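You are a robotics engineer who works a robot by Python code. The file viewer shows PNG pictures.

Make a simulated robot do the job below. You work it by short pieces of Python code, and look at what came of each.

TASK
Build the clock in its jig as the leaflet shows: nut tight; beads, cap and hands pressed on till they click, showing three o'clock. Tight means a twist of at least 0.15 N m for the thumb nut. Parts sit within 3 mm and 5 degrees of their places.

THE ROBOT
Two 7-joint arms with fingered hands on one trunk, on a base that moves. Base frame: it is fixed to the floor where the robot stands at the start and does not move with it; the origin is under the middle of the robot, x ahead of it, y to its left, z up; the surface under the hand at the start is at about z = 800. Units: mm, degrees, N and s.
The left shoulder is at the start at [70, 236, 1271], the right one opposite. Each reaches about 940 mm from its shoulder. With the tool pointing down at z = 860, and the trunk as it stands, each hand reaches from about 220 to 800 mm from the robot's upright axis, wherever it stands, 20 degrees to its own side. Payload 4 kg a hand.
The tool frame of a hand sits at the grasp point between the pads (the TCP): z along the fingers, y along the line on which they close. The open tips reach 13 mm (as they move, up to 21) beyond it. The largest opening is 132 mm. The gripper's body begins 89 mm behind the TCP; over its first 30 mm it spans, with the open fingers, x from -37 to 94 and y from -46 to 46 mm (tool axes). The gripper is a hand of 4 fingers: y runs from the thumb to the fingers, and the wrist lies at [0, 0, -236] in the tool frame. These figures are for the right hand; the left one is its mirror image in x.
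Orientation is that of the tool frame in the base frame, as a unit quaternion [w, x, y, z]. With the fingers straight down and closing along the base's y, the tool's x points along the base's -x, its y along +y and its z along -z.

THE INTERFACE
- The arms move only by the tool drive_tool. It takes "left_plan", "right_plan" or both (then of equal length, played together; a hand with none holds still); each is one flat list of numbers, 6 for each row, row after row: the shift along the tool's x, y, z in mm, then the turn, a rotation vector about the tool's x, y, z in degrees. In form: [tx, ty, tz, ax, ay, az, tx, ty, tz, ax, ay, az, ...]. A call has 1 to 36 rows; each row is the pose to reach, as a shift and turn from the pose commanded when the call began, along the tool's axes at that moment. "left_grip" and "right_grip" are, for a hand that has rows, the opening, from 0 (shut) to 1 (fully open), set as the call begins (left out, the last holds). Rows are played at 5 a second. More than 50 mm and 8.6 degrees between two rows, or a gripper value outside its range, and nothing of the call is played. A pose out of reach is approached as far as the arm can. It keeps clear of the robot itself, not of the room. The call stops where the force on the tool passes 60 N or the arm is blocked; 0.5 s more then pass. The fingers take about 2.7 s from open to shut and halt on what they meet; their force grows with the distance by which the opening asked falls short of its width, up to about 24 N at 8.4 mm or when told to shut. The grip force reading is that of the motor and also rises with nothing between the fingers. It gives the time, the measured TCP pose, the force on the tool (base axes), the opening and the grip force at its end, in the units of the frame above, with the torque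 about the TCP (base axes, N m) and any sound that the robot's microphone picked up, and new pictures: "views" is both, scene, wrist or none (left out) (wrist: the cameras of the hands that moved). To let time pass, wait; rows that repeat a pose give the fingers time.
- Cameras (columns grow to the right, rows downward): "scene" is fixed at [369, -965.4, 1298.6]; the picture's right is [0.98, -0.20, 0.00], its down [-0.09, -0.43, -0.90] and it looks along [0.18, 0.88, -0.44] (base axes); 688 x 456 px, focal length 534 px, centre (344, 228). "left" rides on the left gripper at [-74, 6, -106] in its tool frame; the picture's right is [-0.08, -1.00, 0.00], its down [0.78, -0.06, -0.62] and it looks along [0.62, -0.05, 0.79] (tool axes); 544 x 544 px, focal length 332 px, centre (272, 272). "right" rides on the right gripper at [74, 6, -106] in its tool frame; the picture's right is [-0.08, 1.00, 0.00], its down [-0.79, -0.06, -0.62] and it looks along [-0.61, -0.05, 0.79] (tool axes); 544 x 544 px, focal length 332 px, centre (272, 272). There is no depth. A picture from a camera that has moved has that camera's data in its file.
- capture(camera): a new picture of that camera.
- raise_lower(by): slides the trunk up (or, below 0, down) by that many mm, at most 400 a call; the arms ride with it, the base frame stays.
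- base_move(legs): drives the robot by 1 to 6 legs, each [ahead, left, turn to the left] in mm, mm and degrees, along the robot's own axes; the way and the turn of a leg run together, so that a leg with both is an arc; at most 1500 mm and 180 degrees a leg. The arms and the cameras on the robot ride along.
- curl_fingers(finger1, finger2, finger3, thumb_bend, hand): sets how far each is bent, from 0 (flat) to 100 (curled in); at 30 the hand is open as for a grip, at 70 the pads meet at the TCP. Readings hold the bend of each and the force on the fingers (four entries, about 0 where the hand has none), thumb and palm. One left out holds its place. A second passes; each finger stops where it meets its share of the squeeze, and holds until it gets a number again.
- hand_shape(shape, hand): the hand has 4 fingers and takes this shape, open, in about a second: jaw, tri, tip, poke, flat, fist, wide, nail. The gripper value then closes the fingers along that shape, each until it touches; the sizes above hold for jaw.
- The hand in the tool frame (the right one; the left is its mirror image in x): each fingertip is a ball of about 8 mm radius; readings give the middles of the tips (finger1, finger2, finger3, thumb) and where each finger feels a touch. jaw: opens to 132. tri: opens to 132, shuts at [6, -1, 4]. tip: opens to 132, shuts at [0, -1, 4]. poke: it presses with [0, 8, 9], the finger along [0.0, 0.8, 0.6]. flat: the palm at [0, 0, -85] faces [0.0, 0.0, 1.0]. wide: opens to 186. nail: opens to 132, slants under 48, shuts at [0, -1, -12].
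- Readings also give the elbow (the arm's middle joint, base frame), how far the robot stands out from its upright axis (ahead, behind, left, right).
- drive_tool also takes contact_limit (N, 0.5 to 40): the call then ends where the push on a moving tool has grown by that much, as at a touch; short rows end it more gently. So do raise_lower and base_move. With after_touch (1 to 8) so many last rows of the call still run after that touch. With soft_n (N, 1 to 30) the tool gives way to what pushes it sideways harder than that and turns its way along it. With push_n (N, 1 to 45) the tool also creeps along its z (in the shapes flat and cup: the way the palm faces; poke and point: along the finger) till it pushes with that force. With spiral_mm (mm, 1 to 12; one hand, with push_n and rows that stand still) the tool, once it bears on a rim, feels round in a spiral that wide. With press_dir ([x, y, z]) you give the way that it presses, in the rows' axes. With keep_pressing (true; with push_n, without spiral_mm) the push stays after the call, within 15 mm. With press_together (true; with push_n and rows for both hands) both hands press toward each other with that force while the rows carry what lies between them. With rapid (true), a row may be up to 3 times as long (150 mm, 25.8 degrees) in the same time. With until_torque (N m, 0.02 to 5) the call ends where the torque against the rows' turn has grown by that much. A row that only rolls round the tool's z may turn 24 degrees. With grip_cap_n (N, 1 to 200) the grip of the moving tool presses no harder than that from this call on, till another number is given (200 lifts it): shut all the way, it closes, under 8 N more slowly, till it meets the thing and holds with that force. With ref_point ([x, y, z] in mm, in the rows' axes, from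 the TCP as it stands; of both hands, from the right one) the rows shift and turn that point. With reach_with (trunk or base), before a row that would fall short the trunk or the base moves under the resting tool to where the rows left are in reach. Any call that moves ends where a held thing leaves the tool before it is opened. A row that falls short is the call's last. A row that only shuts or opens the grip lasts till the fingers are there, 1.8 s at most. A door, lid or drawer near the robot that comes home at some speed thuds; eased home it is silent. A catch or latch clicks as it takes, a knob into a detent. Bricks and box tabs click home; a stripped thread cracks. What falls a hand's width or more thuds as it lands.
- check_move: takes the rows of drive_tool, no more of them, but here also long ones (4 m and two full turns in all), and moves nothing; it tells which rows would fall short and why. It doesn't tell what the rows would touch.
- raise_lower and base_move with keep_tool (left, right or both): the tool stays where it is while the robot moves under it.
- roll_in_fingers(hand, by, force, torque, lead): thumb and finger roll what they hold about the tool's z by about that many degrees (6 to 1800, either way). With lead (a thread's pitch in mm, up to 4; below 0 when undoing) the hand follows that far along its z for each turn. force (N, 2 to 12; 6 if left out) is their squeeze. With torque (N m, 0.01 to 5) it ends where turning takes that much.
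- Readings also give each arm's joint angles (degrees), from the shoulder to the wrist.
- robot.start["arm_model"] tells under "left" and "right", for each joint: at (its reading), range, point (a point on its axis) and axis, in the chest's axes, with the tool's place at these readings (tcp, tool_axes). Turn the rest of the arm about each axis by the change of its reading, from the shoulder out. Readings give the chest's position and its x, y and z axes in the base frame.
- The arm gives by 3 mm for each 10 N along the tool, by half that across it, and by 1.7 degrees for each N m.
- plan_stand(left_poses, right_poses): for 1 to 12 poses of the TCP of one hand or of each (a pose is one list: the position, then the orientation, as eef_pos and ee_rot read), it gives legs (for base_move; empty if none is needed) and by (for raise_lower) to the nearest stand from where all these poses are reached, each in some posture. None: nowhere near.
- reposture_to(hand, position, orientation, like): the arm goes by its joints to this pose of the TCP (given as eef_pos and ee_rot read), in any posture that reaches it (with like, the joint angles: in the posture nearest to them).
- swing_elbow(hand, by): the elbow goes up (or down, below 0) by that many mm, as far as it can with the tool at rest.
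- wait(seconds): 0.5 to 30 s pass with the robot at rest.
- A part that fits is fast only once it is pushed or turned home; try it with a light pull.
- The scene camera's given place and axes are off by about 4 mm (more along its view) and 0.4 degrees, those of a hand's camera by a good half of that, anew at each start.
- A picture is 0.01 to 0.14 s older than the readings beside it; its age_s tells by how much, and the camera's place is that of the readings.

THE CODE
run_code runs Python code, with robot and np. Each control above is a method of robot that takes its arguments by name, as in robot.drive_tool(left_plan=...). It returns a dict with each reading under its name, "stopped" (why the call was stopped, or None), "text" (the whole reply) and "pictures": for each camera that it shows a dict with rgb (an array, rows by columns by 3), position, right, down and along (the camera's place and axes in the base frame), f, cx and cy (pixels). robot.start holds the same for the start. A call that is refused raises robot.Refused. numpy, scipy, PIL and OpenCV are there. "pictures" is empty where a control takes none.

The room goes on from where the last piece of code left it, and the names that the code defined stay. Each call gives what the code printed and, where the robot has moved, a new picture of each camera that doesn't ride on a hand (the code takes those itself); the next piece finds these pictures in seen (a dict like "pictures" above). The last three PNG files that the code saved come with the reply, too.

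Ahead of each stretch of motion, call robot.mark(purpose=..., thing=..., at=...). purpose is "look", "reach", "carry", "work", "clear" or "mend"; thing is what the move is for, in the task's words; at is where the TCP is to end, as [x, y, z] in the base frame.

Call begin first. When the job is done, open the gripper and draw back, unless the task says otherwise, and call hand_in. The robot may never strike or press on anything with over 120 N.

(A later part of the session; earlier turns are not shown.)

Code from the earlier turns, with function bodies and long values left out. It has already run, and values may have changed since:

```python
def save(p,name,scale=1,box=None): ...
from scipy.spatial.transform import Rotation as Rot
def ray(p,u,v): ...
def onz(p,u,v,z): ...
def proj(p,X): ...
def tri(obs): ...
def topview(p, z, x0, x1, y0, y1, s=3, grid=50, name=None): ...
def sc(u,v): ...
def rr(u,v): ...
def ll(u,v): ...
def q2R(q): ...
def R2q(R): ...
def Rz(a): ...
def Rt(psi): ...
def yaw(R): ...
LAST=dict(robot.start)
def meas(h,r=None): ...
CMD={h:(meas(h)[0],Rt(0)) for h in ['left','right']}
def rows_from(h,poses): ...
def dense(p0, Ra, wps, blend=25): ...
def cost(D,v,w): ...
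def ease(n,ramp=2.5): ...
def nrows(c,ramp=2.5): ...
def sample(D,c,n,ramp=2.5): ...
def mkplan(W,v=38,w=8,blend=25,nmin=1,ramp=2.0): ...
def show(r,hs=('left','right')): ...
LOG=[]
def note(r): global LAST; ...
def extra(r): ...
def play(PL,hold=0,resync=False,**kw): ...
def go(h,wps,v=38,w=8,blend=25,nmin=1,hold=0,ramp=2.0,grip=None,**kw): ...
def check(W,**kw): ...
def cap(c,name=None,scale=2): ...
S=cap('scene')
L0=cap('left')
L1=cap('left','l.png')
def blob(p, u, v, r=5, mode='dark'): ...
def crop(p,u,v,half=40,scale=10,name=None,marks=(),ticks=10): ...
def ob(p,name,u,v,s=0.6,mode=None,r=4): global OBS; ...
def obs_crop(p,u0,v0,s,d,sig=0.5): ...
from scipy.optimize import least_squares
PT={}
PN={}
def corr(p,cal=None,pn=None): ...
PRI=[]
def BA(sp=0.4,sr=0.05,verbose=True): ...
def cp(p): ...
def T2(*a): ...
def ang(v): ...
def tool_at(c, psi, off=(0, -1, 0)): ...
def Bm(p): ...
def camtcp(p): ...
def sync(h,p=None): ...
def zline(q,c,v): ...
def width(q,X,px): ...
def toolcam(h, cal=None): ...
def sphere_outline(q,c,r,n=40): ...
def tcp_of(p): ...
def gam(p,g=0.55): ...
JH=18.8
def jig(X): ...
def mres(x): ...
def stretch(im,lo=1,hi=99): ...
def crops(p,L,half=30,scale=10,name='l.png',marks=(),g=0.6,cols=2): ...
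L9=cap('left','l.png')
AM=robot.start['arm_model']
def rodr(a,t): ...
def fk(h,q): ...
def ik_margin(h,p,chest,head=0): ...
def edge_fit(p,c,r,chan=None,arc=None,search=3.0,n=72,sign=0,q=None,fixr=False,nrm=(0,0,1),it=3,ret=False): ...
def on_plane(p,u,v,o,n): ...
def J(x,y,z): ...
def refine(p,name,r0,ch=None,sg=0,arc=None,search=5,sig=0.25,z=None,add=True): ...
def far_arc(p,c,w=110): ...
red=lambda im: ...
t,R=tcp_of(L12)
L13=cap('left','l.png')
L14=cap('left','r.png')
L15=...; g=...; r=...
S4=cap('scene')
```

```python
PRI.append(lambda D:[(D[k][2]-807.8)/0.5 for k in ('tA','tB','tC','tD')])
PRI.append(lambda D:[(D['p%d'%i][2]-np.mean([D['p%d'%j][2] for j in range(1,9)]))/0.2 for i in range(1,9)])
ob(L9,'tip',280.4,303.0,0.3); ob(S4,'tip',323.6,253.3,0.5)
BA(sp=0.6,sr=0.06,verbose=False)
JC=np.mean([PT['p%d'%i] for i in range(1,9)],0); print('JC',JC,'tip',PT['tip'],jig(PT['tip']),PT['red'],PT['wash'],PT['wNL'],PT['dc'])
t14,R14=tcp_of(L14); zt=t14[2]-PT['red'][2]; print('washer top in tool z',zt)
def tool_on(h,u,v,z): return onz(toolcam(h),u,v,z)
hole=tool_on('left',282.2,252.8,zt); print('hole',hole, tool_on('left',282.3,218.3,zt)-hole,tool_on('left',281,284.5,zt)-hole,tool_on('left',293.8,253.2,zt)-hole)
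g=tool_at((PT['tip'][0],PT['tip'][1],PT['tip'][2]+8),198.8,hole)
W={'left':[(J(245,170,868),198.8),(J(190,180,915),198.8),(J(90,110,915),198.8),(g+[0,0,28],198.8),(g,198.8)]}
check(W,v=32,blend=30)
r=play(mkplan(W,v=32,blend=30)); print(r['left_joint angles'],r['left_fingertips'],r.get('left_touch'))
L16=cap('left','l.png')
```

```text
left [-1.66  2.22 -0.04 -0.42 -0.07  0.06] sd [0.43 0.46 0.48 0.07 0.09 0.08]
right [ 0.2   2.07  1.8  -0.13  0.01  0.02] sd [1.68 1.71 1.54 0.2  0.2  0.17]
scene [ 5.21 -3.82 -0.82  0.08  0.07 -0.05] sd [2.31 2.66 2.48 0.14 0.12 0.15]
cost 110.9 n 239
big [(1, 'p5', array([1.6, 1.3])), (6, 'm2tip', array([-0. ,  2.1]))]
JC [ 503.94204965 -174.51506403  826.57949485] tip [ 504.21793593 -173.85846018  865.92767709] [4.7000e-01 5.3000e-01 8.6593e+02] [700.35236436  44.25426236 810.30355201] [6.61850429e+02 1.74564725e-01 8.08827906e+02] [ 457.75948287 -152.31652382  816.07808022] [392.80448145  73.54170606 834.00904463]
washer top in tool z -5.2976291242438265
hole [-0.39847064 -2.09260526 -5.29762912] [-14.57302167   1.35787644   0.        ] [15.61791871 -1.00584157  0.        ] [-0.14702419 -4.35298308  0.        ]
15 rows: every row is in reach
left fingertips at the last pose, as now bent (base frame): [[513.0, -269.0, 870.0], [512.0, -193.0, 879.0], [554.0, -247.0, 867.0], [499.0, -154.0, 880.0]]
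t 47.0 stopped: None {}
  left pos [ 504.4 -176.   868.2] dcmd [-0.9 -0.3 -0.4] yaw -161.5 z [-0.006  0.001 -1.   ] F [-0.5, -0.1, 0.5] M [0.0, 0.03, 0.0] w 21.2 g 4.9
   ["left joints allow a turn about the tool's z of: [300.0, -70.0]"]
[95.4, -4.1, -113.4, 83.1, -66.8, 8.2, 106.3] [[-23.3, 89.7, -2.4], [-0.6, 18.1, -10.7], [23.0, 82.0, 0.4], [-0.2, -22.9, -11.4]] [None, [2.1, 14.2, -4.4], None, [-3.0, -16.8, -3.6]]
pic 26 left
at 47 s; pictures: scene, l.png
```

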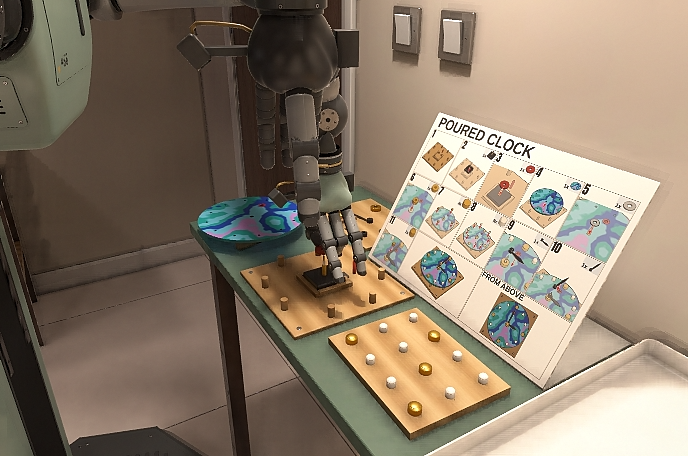

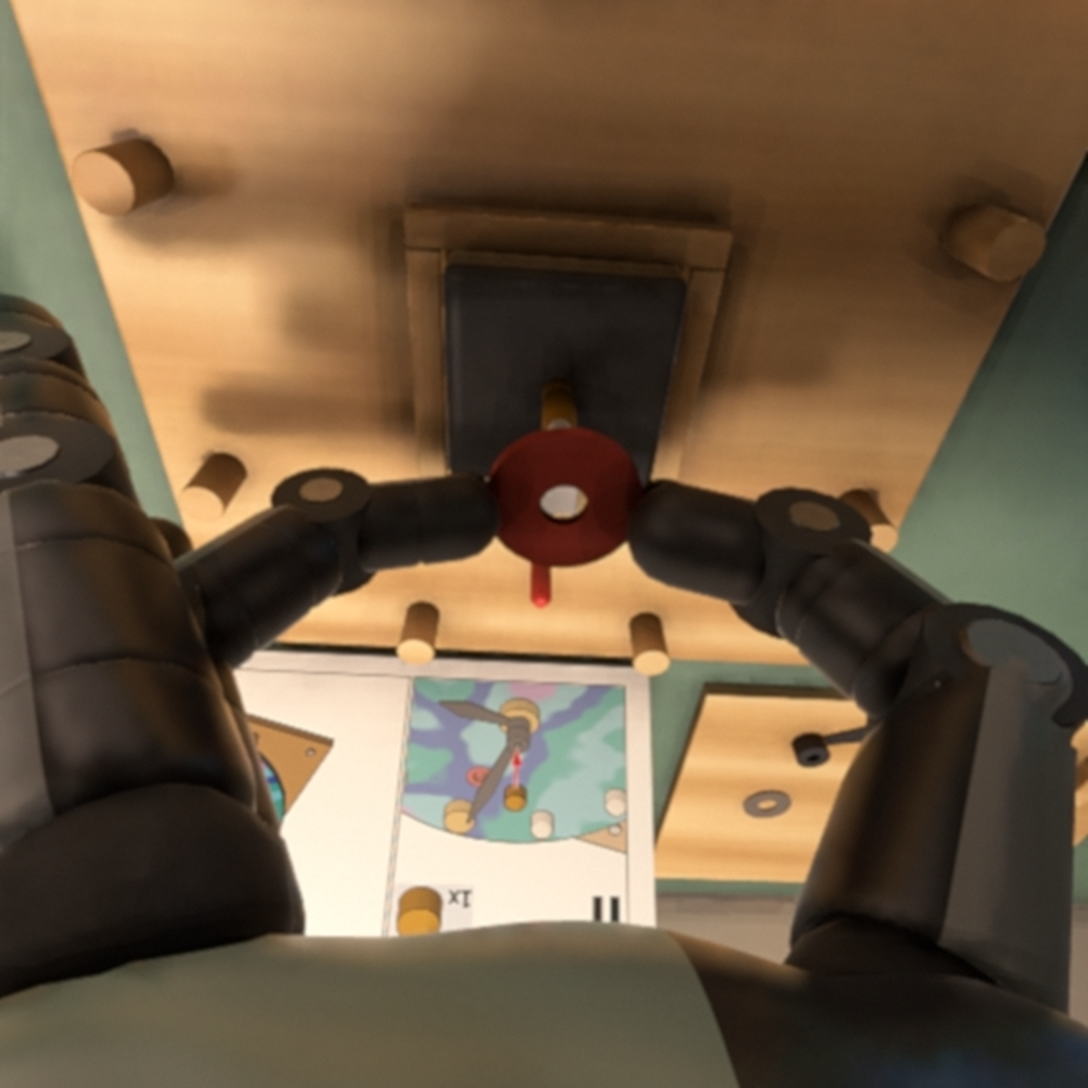

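```python
def posts_auto(p,names,search=4):
    for n in names:
        try:
            c,rr_,e=edge_fit(p,PT[n],6.0,None,search=search,arc=None,fixr=True)
            print(n,(c-PT[n]).round(2),round(e,2),end=' | ')
            if e<0.25: ob(p,n,*proj(cp(p),c),0.3)
        except Exception as ex: print(n,'fail')
    print()
obs_crop(L16,0,0,2,dict(p3=(103,181),p2=(201,502),p1=(416,651),p8=(651,661),pin=(541,601),wNL=(731,231),hh=(812,756),wash=(767,803)),0.8)
BA(sp=0.6,sr=0.06,verbose=False)
posts_auto(L16,['p3','p1','p8'],2.5)
BA(sp=0.6,sr=0.06,verbose=False); print(PN[L16['id']])
q=cp(L16); tip=PT['tip']
mk=[tuple(x) for z,rr_ in [(tip[2]-41.2,3.5),(tip[2]-22.3,3.5),(tip[2]-22.3,2.5)] for x in proj(q,[[tip[0]+rr_*np.cos(a),tip[1]+rr_*np.sin(a),z] for a in np.linspace(0,6.28,16)])]
crops(L16,[(281,230)],60,9,'l.png',marks=mk,cols=1,g=0.5)
t,R=tcp_of(L16); print(t,tip,R.T@(tip-t),hole)
```

```text
left [-1.81  2.46  0.03 -0.42 -0.03  0.05] sd [0.39 0.43 0.46 0.06 0.08 0.07]
right [-0.74  2.26  1.09 -0.14 -0.01  0.  ] sd [1.65 1.7  1.47 0.19 0.2  0.17]
scene [ 5.37 -2.85 -2.61  0.12  0.07 -0.09] sd [2.24 2.49 2.37 0.13 0.12 0.15]
cost 120.6 n 255
big [(1, 'p5', array([1.6, 1.4])), (4, 'wNL', array([-1.1,  0.1])), (6, 'm2tip', array([-0. ,  2.1]))]
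p3 [ 0.29 -0.22  0.  ] 0.13 | p1 [0.79 0.12 0.  ] 0.1 | p8 [0.84 0.52 0.  ] 0.1 | 
left [-1.8   2.43  0.01 -0.43 -0.02  0.04] sd [0.39 0.42 0.46 0.06 0.08 0.07]
right [-0.66  2.3   1.09 -0.15 -0.    0.01] sd [1.65 1.7  1.47 0.19 0.19 0.16]
scene [ 5.5  -3.41 -2.47  0.09  0.06 -0.09] sd [2.24 2.49 2.37 0.13 0.12 0.15]
cost 121.3 n 255
big [(1, 'p5', array([1.6, 1.4])), (4, 'wNL', array([-1.1,  0. ])), (6, 'm2tip', array([-0. ,  2.1]))]
[ 0.74919877  0.13912407  1.22700511 -0.00611424  0.02825551 -0.00906833]
[ 504.89485613 -176.46161997  868.23289677] [ 504.28180088 -174.49742866  865.91274807] [ 0.05444523 -2.05935068  2.31799153] [-0.39847064 -2.09260526 -5.29762912]
at 47 s; pictures: l.png
```

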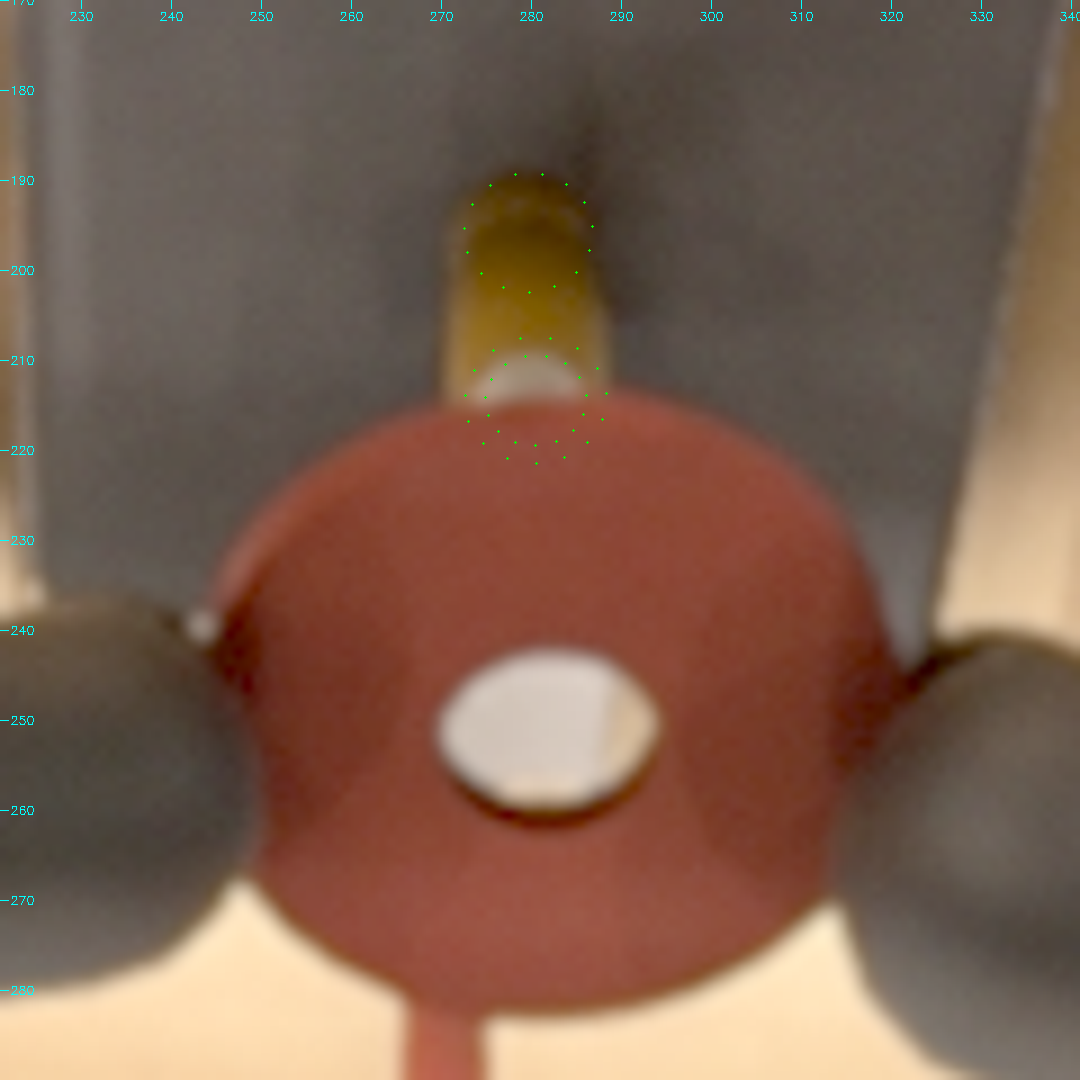

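```python
hole=tool_on('left',282.0,251.8,zt); hw=t+R@hole; d=tip-hw; d[2]=0; d+=R@np.array([0,0.2,0]); print(hole,d)
CMD['left']=(t,CMD['left'][1])
r=go('left',[(t+d+[0,0,-5],None),((t[0]+d[0],t[1]+d[1],821.0),None)],v=4.5,blend=3,contact_limit=2.5)
print(r['left_fingertips'],r.get('left_touch'),r['left_finger forces'])
L17=cap('left','l.png')
```

```text
[-0.55779798 -1.95729072 -5.29762912] [5.76634494e-01 8.23988480e-02 1.85316349e-04]
t 50.3 stopped: stopped in row 13 (left hand): the force on the tool changed by as much as was asked; the commanded pose now lies on the row's line, as far along as the tool got {}
  left pos [ 504.2 -175.4  821.7] dcmd [0. 0. 0.] yaw -161.5 z [-0.006  0.001 -1.   ] F [-0.5, -0.3, 1.0] M [0.04, -0.03, -0.02] w 21.3 g 5.2
   ["left joints allow a turn about the tool's z of: [300.0, -80.0]", "stopped in row 13 (left hand): the force on the tool changed by as much as was asked; the commanded pose now lies on the row's line, as far along as the tool got"]
[[-23.3, 89.7, -2.4], [-0.6, 18.1, -10.7], [23.0, 82.0, 0.4], [-0.2, -22.9, -11.4]] [None, [2.3, 13.4, -3.6], None, [-2.9, -17.4, -4.3]] [0.0, 4.5, 0.1, 0.0, 4.3, 0.0]
pic 27 left
at 50 s; pictures: scene, l.png
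```

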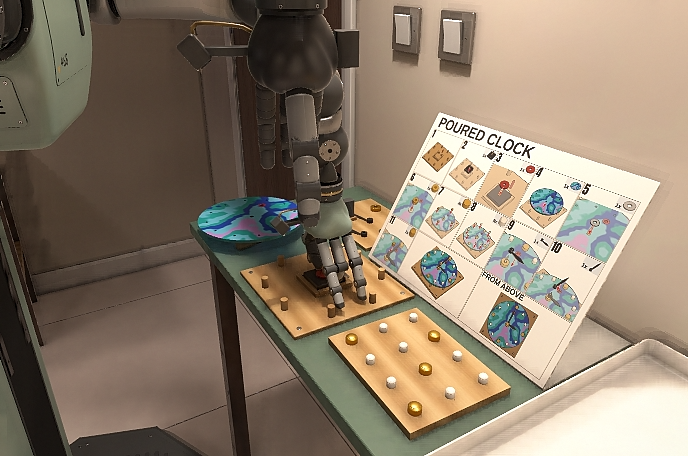

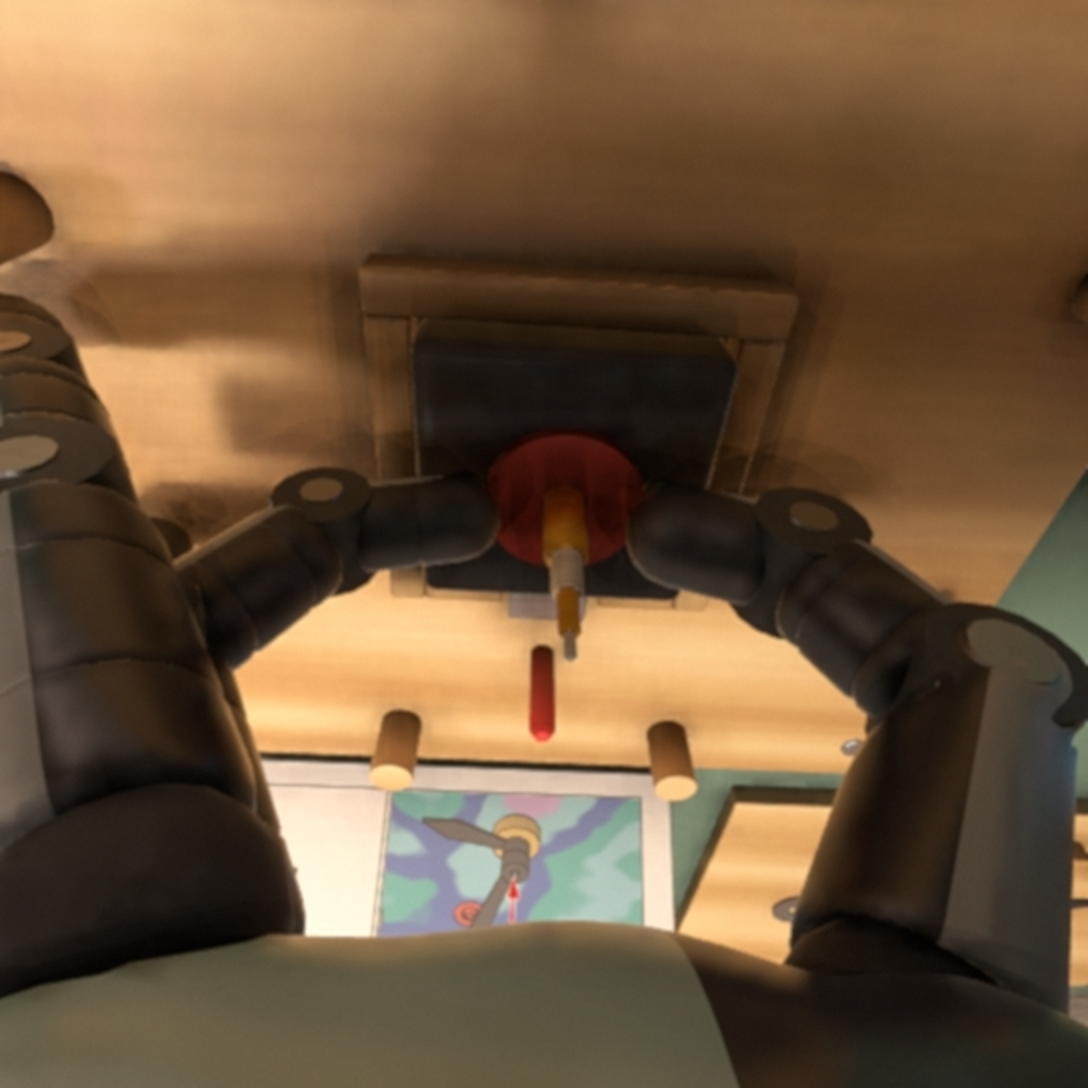

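```python
ob(L17,'tip',570/2,656/2,0.6); obs_crop(L17,0,0,2,dict(p1=(392,777),p8=(676,787),sFL=(851,747),wNL=(798,293),pin=(542,735)),0.7)
BA(sp=0.6,sr=0.06,verbose=False)
DC=np.mean([PT['d%d'%i] for i in range(1,13)],0); DH=np.mean([(ang(PT['d%d'%i]-DC)+30*i)%360 for i in range(1,13)]); print(DC,DH,PT['dc'],PT['tip'],PT['pin'])
for p in (L0,L1):
    print(edge_fit(p,DC,110,None,search=3,arc=far_arc(p,DC,80),n=120))
    print('hole',edge_fit(p,PT['dc'],4.2,lambda im:im.max(2),sign=1,search=2))
    print('ring',edge_fit(p,DC+62*np.array([np.cos(np.radians(DH)),np.sin(np.radians(DH)),0]),8,lambda im:im[...,0]-im[...,2],sign=-1,search=3))
WF,WT=54.0,56.5   # finger / thumb ball centres from the TCP at the chosen opening
def dial_grip(C,al,z,stand=0):
    out={}
    for h,s in (('left',1),('right',-1)):
        a=np.array([0,-WT]);b=np.array([23*s,WF]); m=(a+b)/2; ch=np.linalg.norm(b-a); tw=np.degrees(np.arctan2(23,WF+WT))
        dist=np.sqrt(118.5**2-ch**2/4)+stand; psi=al-s*tw
        e=np.array([np.cos(np.radians(al)),np.sin(np.radians(al)),0])*s
        out[h]=(tool_at(np.array([C[0],C[1],z])+e*dist,psi,(m[0],m[1],4.7)),psi)
    return out
AL=128; DROT=JH-DH
G0=dial_grip(DC,AL,830.5,7); G1=dial_grip(PT['tip'],AL+DROT,828); print(G0,G1)
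pl=CMD['left'][0]; pr=CMD['right'][0]; up=np.array([0,0,1.])
W={'left':[(pl+70*up,198.8),((420,40,930),150),(G0['left'][0]+50*up,G0['left'][1]),G0['left'],(G0['left'][0]+55*up,None),(G1['left'][0]+58*up,G1['left'][1]),G1['left']],
   'right':[((440,-430,1100),20),((470,-250,1000),80),(G0['right'][0]+50*up,G0['right'][1]),G0['right'],(G0['right'][0]+55*up,None),(G1['right'][0]+58*up,G1['right'][1]),G1['right']]}
def coarse(W):
    r=robot.check_move(**{h+'_plan':rows_from(h,[x for x in dense(*CMD[h],W[h],0.01)[100::100]]) for h in W}); print(r['text'])
coarse(W)
crops(S,[(250,243)],20,15,'s.png',cols=1)
```

```text
left [-1.87  2.49 -0.07 -0.42 -0.02  0.05] sd [0.36 0.41 0.45 0.06 0.08 0.07]
right [-0.67  2.22  1.05 -0.15  0.    0.  ] sd [1.63 1.69 1.44 0.19 0.19 0.16]
scene [ 5.48 -2.93 -2.5   0.12  0.06 -0.08] sd [2.17 2.39 2.31 0.13 0.12 0.15]
cost 127.9 n 267
big [(1, 'p5', array([1.5, 1.5])), (4, 'wNL', array([-1.2,  0. ])), (6, 'm2tip', array([-0. ,  2.1]))]
[392.618712    73.39253586 833.98197847] 66.02859129077778 [392.66080337  73.26831146 833.90022934] [ 504.42054717 -175.03690753  865.30605009] [ 562.758294   -154.76735164  833.73933626]
(array([391.25740744,  72.86107214, 833.98197847]), np.float64(109.72277667377558), 0.13113451521377328)
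hole (array([392.61739495,  73.61326653, 833.90022934]), np.float64(3.798548973681741), 0.004376120911528281)
ring (array([417.92348662, 130.35492951, 833.98197847]), np.float64(7.989524018591895), 0.08952936690270707)
(array([393.3154833 ,  73.4843003 , 833.98197847]), np.float64(110.71580640928204), 0.31523675125745854)
hole (array([392.5613573 ,  73.3379559 , 833.90022934]), np.float64(3.378816771136124), 0.10839856036908779)
ring (array([417.87225606, 130.25220446, 833.98197847]), np.float64(7.9824493523082864), 0.009015656293240859)
{'left': (array([317.95169531, 170.78060126, 835.2       ]), np.float64(116.24206447941583)), 'right': (array([469.05034943, -22.61685672, 835.2       ]), np.float64(139.75793552058417))} {'left': (array([524.08296305, -61.00176475, 832.7       ]), np.float64(69.01347318863805)), 'right': (array([ 486.96848199, -289.43118101,  832.7       ]), np.float64(92.52934422980638))}
right hand would fall short: row 5, 6, 7, 8, 9, 10, 11, 12, 13, 14 (row 5: joint 1, 2 at its end (1 is at the shoulder); short by 118.0 mm and 27.0 degrees; another posture of the arm reaches the last pose; with reach_with the robot looks for a place from which the rows are in reach)
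left fingertips at the last pose, as now bent (base frame): [[451.0, -8.0, 835.0], [510.0, -55.0, 844.0], [442.0, -54.0, 832.0], [548.0, -70.0, 845.0]]
right fingertips at the last pose, as now bent (base frame): [[412.0, -312.0, 830.0], [411.0, -289.0, 830.0], [410.0, -267.0, 830.0], [560.0, -283.0, 831.0]]
at 50 s; pictures: scene, s.png
```

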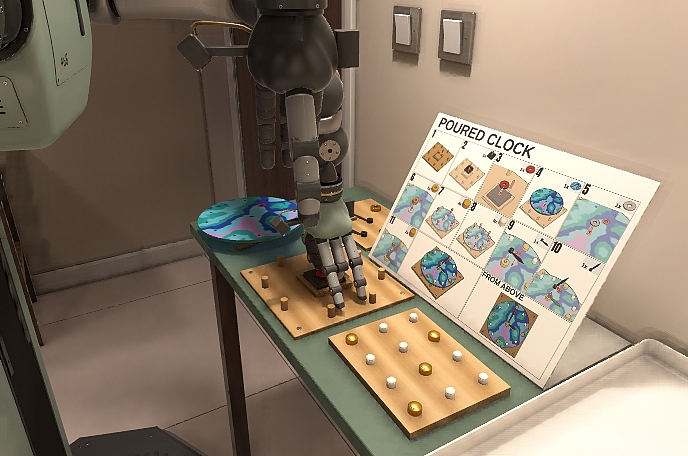

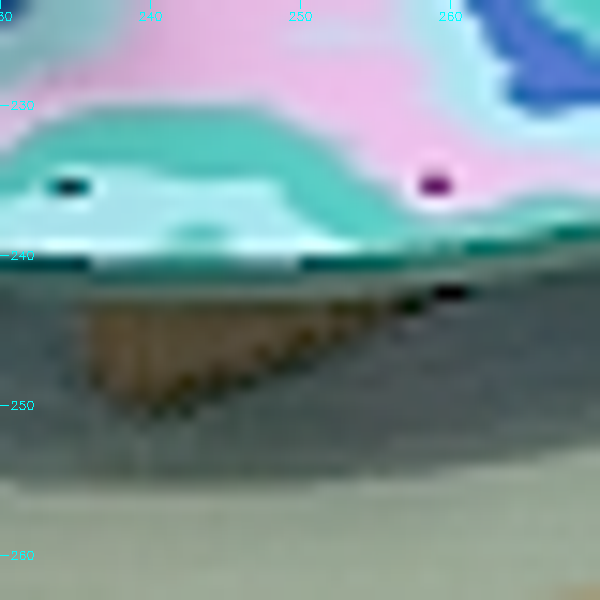

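```python
robot.mark(purpose='clear',thing='red washer',at=[504,-175,890])
pl=CMD['left'][0]
go('left',[(pl+[0,0,0.3],None)],nmin=2,hold=1,grip=36/132)
robot.mark(purpose='reach',thing='dial',at=[round(x) for x in G0['left'][0]])
r=go('left',[(pl+68*up,198.8),((440,-40,915),165),(G0['left'][0]+55*up,G0['left'][1])],blend=35)
print(r['left_joint angles'],r['left_elbow'])
r=note(robot.hand_shape(shape='jaw',hand='left'))
L18=cap('left','l.png')
def ik_full(h,p,R,seed,chest=None):
    chest=np.array(LAST['chest position']) if chest is None else chest
    rg=np.array(AM[h]['range']); seed=np.array(seed,float)
    def res(q):
        a,B,_=fk(h,q); m=np.minimum(q-rg[:,0],rg[:,1]-q)
        return np.r_[(a+chest-p),Rot.from_matrix(B@R.T).as_rotvec(degrees=True)*3,3*np.exp(-m/15)]
    s=least_squares(res,seed); return s.x,np.linalg.norm(s.fun[:6])
ch=np.array(LAST['chest position'])
for p,ps in [((450,-330,1040),40),((460,-200,980),90),(G0['right'][0]+55*up,G0['right'][1])]:
    best=min([ik_full('right',np.array(p,float),Rt(ps),[105,20,-115,100,-68,10,j7]) for j7 in (-120,-40,40,120)],key=lambda x:x[1]); print(p,ps,best[0].round(0),round(best[1],1))
    q0=np.array(LAST['right_joint angles'])
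    print([ (tuple((fk('right',q0+(best[0]-q0)*s)[0]+ch).round().astype(int).tolist()),int(np.degrees(np.arccos(-fk('right',q0+(best[0]-q0)*s)[1][2,2])))) for s in (0.2,0.4,0.6,0.8)])
```

```text
t 53.0 stopped: None {}
  left pos [ 506.6 -176.   821.1] dcmd [ 2.4 -0.6 -0.9] yaw -161.5 z [-0.006  0.001 -1.   ] F [-0.1, -0.4, -0.5] M [0.05, -0.01, -0.05] w 35.4 g 0.1
   ["left joints allow a turn about the tool's z of: [300.0, -80.0]"]
t 57.0 stopped: None {}
  left pos [322.1 170.9 889. ] dcmd [ 4.1  0.1 -1.2] yaw 116.0 z [-0.007 -0.    -1.   ] F [-0.7, -0.3, 0.3] M [-0.01, 0.02, 0.0] w 35.4 g 0.0
   ["left joints allow a turn about the tool's z of: [0.0, 0.0]"]
[81.5, 66.5, -97.7, 143.9, -83.5, -14.2, 12.9] [253.8, 440.0, 1241.1]
pic 28 left
(450, -330, 1040) 40 [ 133.   44. -128.  127.  -68.   20.   36.] 0.0
[((401, -508, 1085), 15), ((414, -430, 1041), 30), ((428, -319, 1030), 35), ((427, -267, 1026), 24)]
(460, -200, 980) 90 [ 120.   23. -122.  119.  -60.   15.    2.] 0.0
[((416, -492, 1069), 19), ((441, -382, 1021), 37), ((448, -230, 1014), 42), ((425, -146, 998), 29)]
[469.05034943 -22.61685672 890.2       ] 139.75793552058417 [ 102.   -5. -118.   92.  -61.   11.  -42.] 0.0
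[((433, -493, 1047), 24), ((473, -354, 972), 44), ((476, -148, 956), 50), ((430, -14, 932), 35)]
at 58 s; pictures: scene, l.png
```

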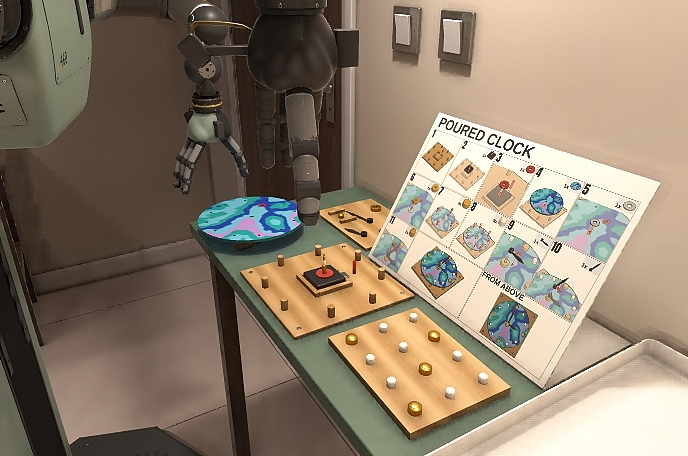

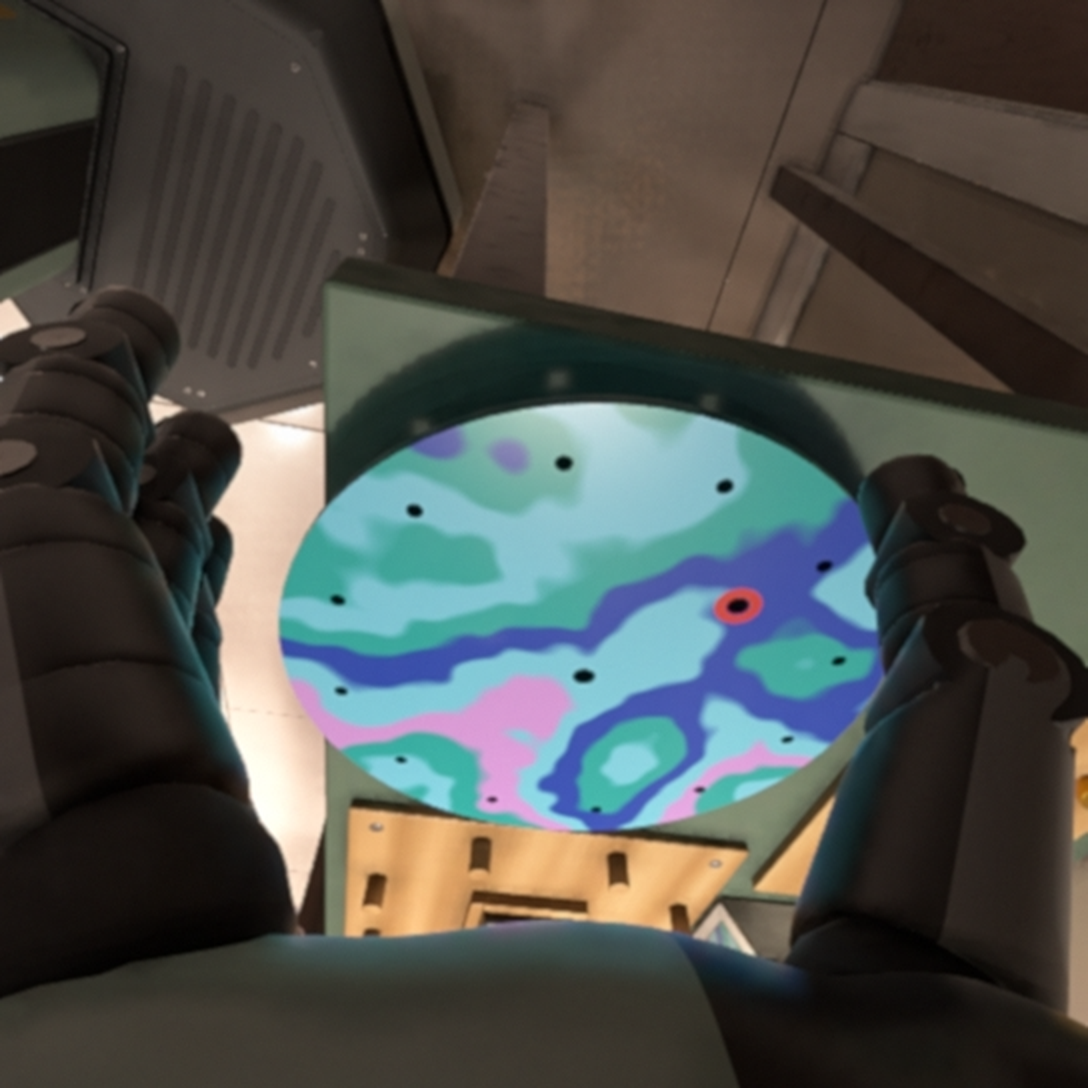

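```python
robot.mark(purpose='reach',thing='dial',at=[round(x) for x in G0['right'][0]])
r=note(robot.raise_lower(by=60,keep_tool='left')); show(r); print(r['left_joint angles'],r['chest position'])
ch=np.array(LAST['chest position'])
p,ps=np.array((465,-100,965.)),115
best=min([ik_full('right',p,Rt(ps),[105,20,-115,100,-68,10,j7]) for j7 in (-120,-40,40)],key=lambda x:x[1]); print(best)
q0=np.array(LAST['right_joint angles'])
print([ (tuple((fk('right',q0+(best[0]-q0)*s)[0]+ch).round().astype(int).tolist()),int(np.degrees(np.arccos(-fk('right',q0+(best[0]-q0)*s)[1][2,2])))) for s in (0.2,0.4,0.6,0.8)])
r=note(robot.reposture_to(hand='right',position=p.tolist(),orientation=[float(x) for x in R2q(Rt(ps))],like=[float(x) for x in best[0]]))
CMD['right']=(p,Rt(ps)); show(r); print(r['right_joint angles'],r['right_elbow'],r['chest position'],extra(r))
R2=cap('right','r.png'); L19=cap('left')
```

```text
t 58.4 stopped: None {}
  left pos [321.8 172.3 890.2] dcmd [3.8 1.5 0. ] yaw 116.0 z [-0.007 -0.    -1.   ] F [0.0, -0.3, -0.4] M [-0.02, -0.01, 0.02] w 130.9 g 0.2
  right pos [ 428.2 -482.7 1119. ] dcmd [-0.4  3.1  1.3] yaw -0.0 z [ 0.     0.002 -1.   ] F [0.3, 0.2, 0.5] M [-0.01, -0.03, 0.01] w 131.8 g 0.0
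[81.7, 66.5, -97.8, 144.0, -83.5, -14.1, 13.0] [23.3, -99.8, 1269.5]
(array([ 116.40183643,    6.91516805, -119.64960055,  108.51456551,
        -57.22753963,   17.17211803,  -15.34323386]), np.float64(0.0066930770823860255))
[((428, -484, 1065), 23), ((464, -351, 1020), 43), ((466, -168, 1023), 49), ((425, -60, 1003), 33)]
t 64.3 stopped: None {}
  left pos [322.9 170.9 888.5] dcmd [ 4.9  0.1 -1.7] yaw 116.0 z [-0.007 -0.    -1.   ] F [0.8, 0.1, 1.1] M [0.01, -0.01, -0.01] w 131.0 g 0.1
  right pos [464.7 -99.5 965.4] dcmd [-0.3  0.5  0.4] yaw 114.8 z [-0.004  0.005 -1.   ] F [0.6, 0.4, -0.4] M [-0.01, 0.0, 0.0] w 131.8 g 0.0
[114.9, 8.4, -116.8, 109.2, -60.3, 16.0, -15.5] [411.6, -359.3, 1400.5] [25.5, -99.2, 1267.8] []
pic 29 right
pic 30 left
at 64 s; pictures: scene, r.png
```

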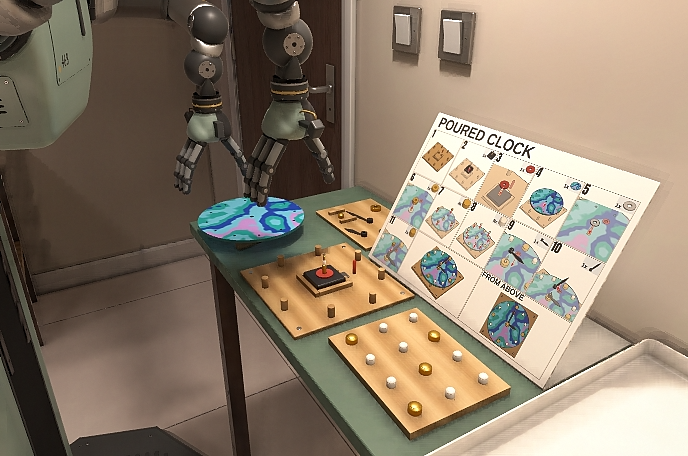

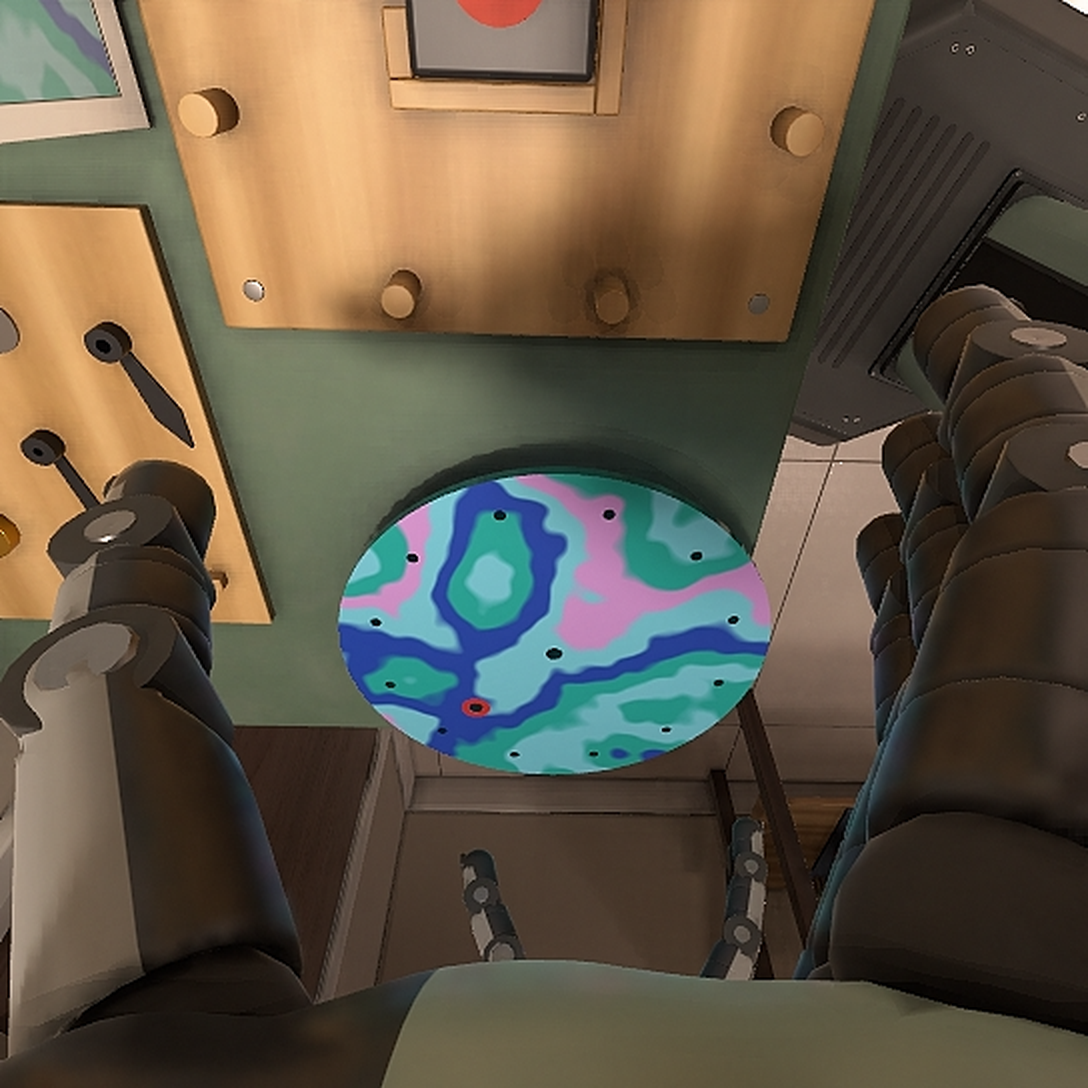

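```python
print(extra(LOG[-2]))
def holes_auto(p,names,r_mm=4.0,gate=6):
    q=cp(p); done=[]
    for n in names:
        u,v=proj(q,PT[n]); rad=max(3.0,(r_mm if n not in('dc','dr','ec','er') else r_mm*1.45)*332/((PT[n]-q['position'])@q['along']))
        if not(5<u<539 and 5<v<539): continue
        from scipy.ndimage import gaussian_filter
        g=gaussian_filter(p['rgb'].max(2).astype(float),1.0); i0,j0=int(v),int(u); sub=g[max(i0-gate,0):i0+gate+1,max(j0-gate,0):j0+gate+1]
        k=np.unravel_index(sub.argmin(),sub.shape); u1,v1=blob(p,max(j0-gate,0)+k[1]+0.5,max(i0-gate,0)+k[0]+0.5,rad)
        ob(p,n,u1,v1,0.25); done.append((n,round(u1-u,1),round(v1-v,1)))
    print(done)
DN=['d%d'%i for i in range(1,13)]+['dc']
holes_auto(L18,DN,gate=4); holes_auto(R2,DN,gate=5)
obs_crop(R2,0,0,2,dict(p8=(199,115),p5=(805,132),p7=(398,302),p6=(612,305),sFL=(254,290),sNL=(759,303),hh=(103,346),mh=(38,451),wNL=(618,113),wFL=(392,107),tB=(141,208),tA=(271,624),ht=(193,447)),0.5)
BA(sp=0.6,sr=0.06,verbose=False); print(PN[R2['id']],PN[L18['id']])
tc=toolcam('right'); print(tc['position'])
mk=[tuple(x) for i,t in enumerate([[23,74,5],[0,74,5],[-23,74,5],[0,-76,4]]) for x in sphere_outline(tc,t,9 if i==3 else 8)]
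crops(R2,[(475,215),(80,255)],80,4,'r.png',mk)
```

```text
['left hand out of reach, approached as far as the arm can: row 1']
[('d1', np.float64(2.1), np.float64(0.5)), ('d2', np.float64(2.6), np.float64(1.2)), ('d3', np.float64(2.4), np.float64(1.0)), ('d4', np.float64(2.2), np.float64(0.9)), ('d5', np.float64(2.5), np.float64(1.1)), ('d6', np.float64(2.2), np.float64(0.4)), ('d7', np.float64(2.5), np.float64(0.3)), ('d8', np.float64(3.3), np.float64(1.2)), ('d9', np.float64(3.0), np.float64(0.6)), ('d10', np.float64(2.7), np.float64(0.7)), ('d11', np.float64(3.5), np.float64(1.8)), ('d12', np.float64(2.7), np.float64(1.0)), ('dc', np.float64(2.6), np.float64(0.8))]
[('d1', np.float64(-2.3), np.float64(0.5)), ('d2', np.float64(-2.5), np.float64(1.3)), ('d3', np.float64(-2.2), np.float64(0.8)), ('d4', np.float64(-2.3), np.float64(1.2)), ('d5', np.float64(-2.3), np.float64(1.5)), ('d6', np.float64(-1.9), np.float64(0.8)), ('d7', np.float64(-1.9), np.float64(1.0)), ('d8', np.float64(-2.3), np.float64(1.3)), ('d9', np.float64(-2.2), np.float64(1.2)), ('d10', np.float64(-1.9), np.float64(0.8)), ('d11', np.float64(-2.5), np.float64(1.3)), ('d12', np.float64(-2.3), np.float64(0.9)), ('dc', np.float64(-2.3), np.float64(1.1))]
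left [-1.71  2.38  0.17 -0.4  -0.08  0.09] sd [0.33 0.37 0.4  0.05 0.07 0.06]
right [-0.37  2.5   2.73 -0.05  0.13 -0.06] sd [0.77 0.77 0.67 0.1  0.1  0.08]
scene [ 4.86 -0.59 -0.3   0.25  0.1  -0.01] sd [1.96 2.07 2.01 0.11 0.11 0.11]
cost 175.9 n 345
big [(1, 'p5', array([2.3, 1.5])), (6, 'm2tip', array([-0.1,  2.2])), (27, 'sFL', array([ 1.2, -0.2])), (29, 'tB', array([-1.2,  0.1]))]
[ 0.28509896 -0.03122923  0.04868567  0.0085684   0.03460477 -0.01516789] [-0.75672254 -0.24545253 -0.10796078  0.01803716 -0.06585151 -0.0083331 ]
[  69.98660672    5.0525601  -104.99216242]
at 64 s; pictures: r.png
```

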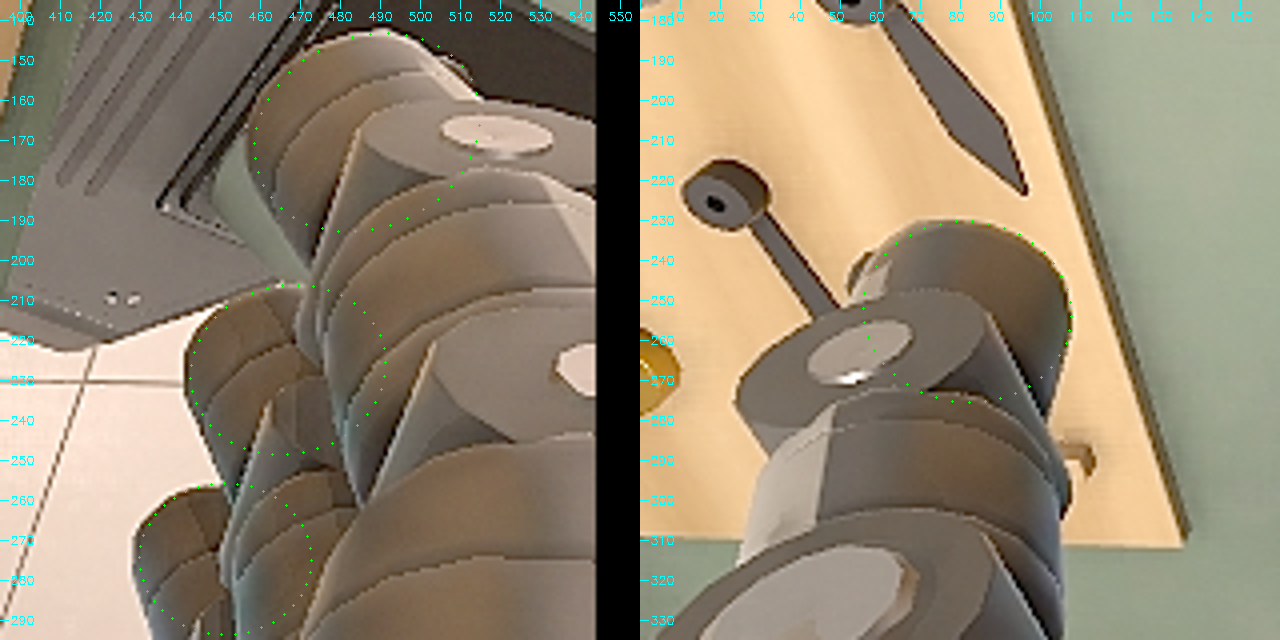

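```python
DC=np.mean([PT['d%d'%i] for i in range(1,13)],0); DH=np.mean([(ang(PT['d%d'%i]-DC)+30*i)%360 for i in range(1,13)]); print(DC,DH)
JC=np.mean([PT['p%d'%i] for i in range(1,9)],0)
CMD['right']=(tcp_of(R2)[0],CMD['right'][1])
G0=dial_grip(DC,AL,830.5,9)
W={'left':[G0['left']],'right':[(G0['right'][0]+50*up,G0['right'][1]),G0['right']]}
check(W,v=25)
r=play(mkplan(W,v=25,blend=25),left_grip=93/132,right_grip=93/132,grip_cap_n=200)
print(r['left_joint angles'],r['right_joint angles'],r['left_fingertips'],r['right_fingertips'])
r=note(robot.raise_lower(by=60,keep_tool='both')); show(r); print(r['left_joint angles'],r['right_joint angles'],r['chest position'],extra(r))
L20=cap('left','l.png');R3=cap('right','r.png')
```

```text
[393.12183134  73.87157269 834.18890823] 65.96812826395484
9 rows: every row is in reach
left fingertips at the last pose, as now bent (base frame): [[244.0, 160.0, 830.0], [254.0, 139.0, 830.0], [264.0, 118.0, 829.0], [389.0, 205.0, 830.0]]
right fingertips at the last pose, as now bent (base frame): [[442.0, -95.0, 831.0], [424.0, -80.0, 831.0], [407.0, -65.0, 831.0], [520.0, 34.0, 832.0]]
t 67.1 stopped: None {}
  left pos [321.  172.4 833.2] dcmd [ 3.8 -0.4 -2. ] yaw 116.1 z [-0.007 -0.    -1.   ] F [-0.3, 0.3, -0.5] M [-0.03, 0.0, 0.03] w 92.0 g 0.1
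  right pos [471.7 -23.3 836.6] dcmd [0.9 0.4 1.4] yaw 139.7 z [-0.006  0.002 -1.   ] F [1.0, -0.1, -0.5] M [-0.03, -0.03, 0.02] w 91.2 g 0.1
   ["left joints allow a turn about the tool's z of: [180.0, -160.0]", "right joints allow a turn about the tool's z of: [230.0, -120.0]"]
[83.6, 63.7, -113.0, 138.1, -72.1, -22.8, 7.5] [100.3, -8.4, -125.2, 89.9, -53.1, 10.1, -41.2] [[-23.7, 54.4, 4.4], [0.2, 54.1, 4.8], [23.7, 54.5, 5.5], [-0.1, -56.2, 3.9]] [[23.0, 54.0, 4.6], [-0.4, 54.1, 5.5], [-22.6, 54.2, 5.2], [0.3, -56.2, 4.2]]
t 68.7 stopped: None {}
  left pos [321.5 172.5 832.9] dcmd [ 4.3 -0.3 -2.3] yaw 116.0 z [-0.007 -0.    -1.   ] F [-0.1, 0.0, 0.6] M [0.01, -0.01, -0.01] w 92.0 g 0.1
  right pos [470.7 -23.1 834.5] dcmd [-0.1  0.6 -0.7] yaw 139.7 z [-0.006  0.002 -1.   ] F [0.1, -0.5, 0.0] M [0.0, 0.02, -0.01] w 91.2 g 0.1
[76.4, 60.9, -116.8, 130.0, -62.7, -29.0, -0.4] [93.1, -10.7, -129.6, 83.7, -50.0, 7.0, -43.8] [24.2, -97.9, 1327.4] []
pic 31 left
pic 32 right
at 69 s; pictures: scene, l.png, r.png
```

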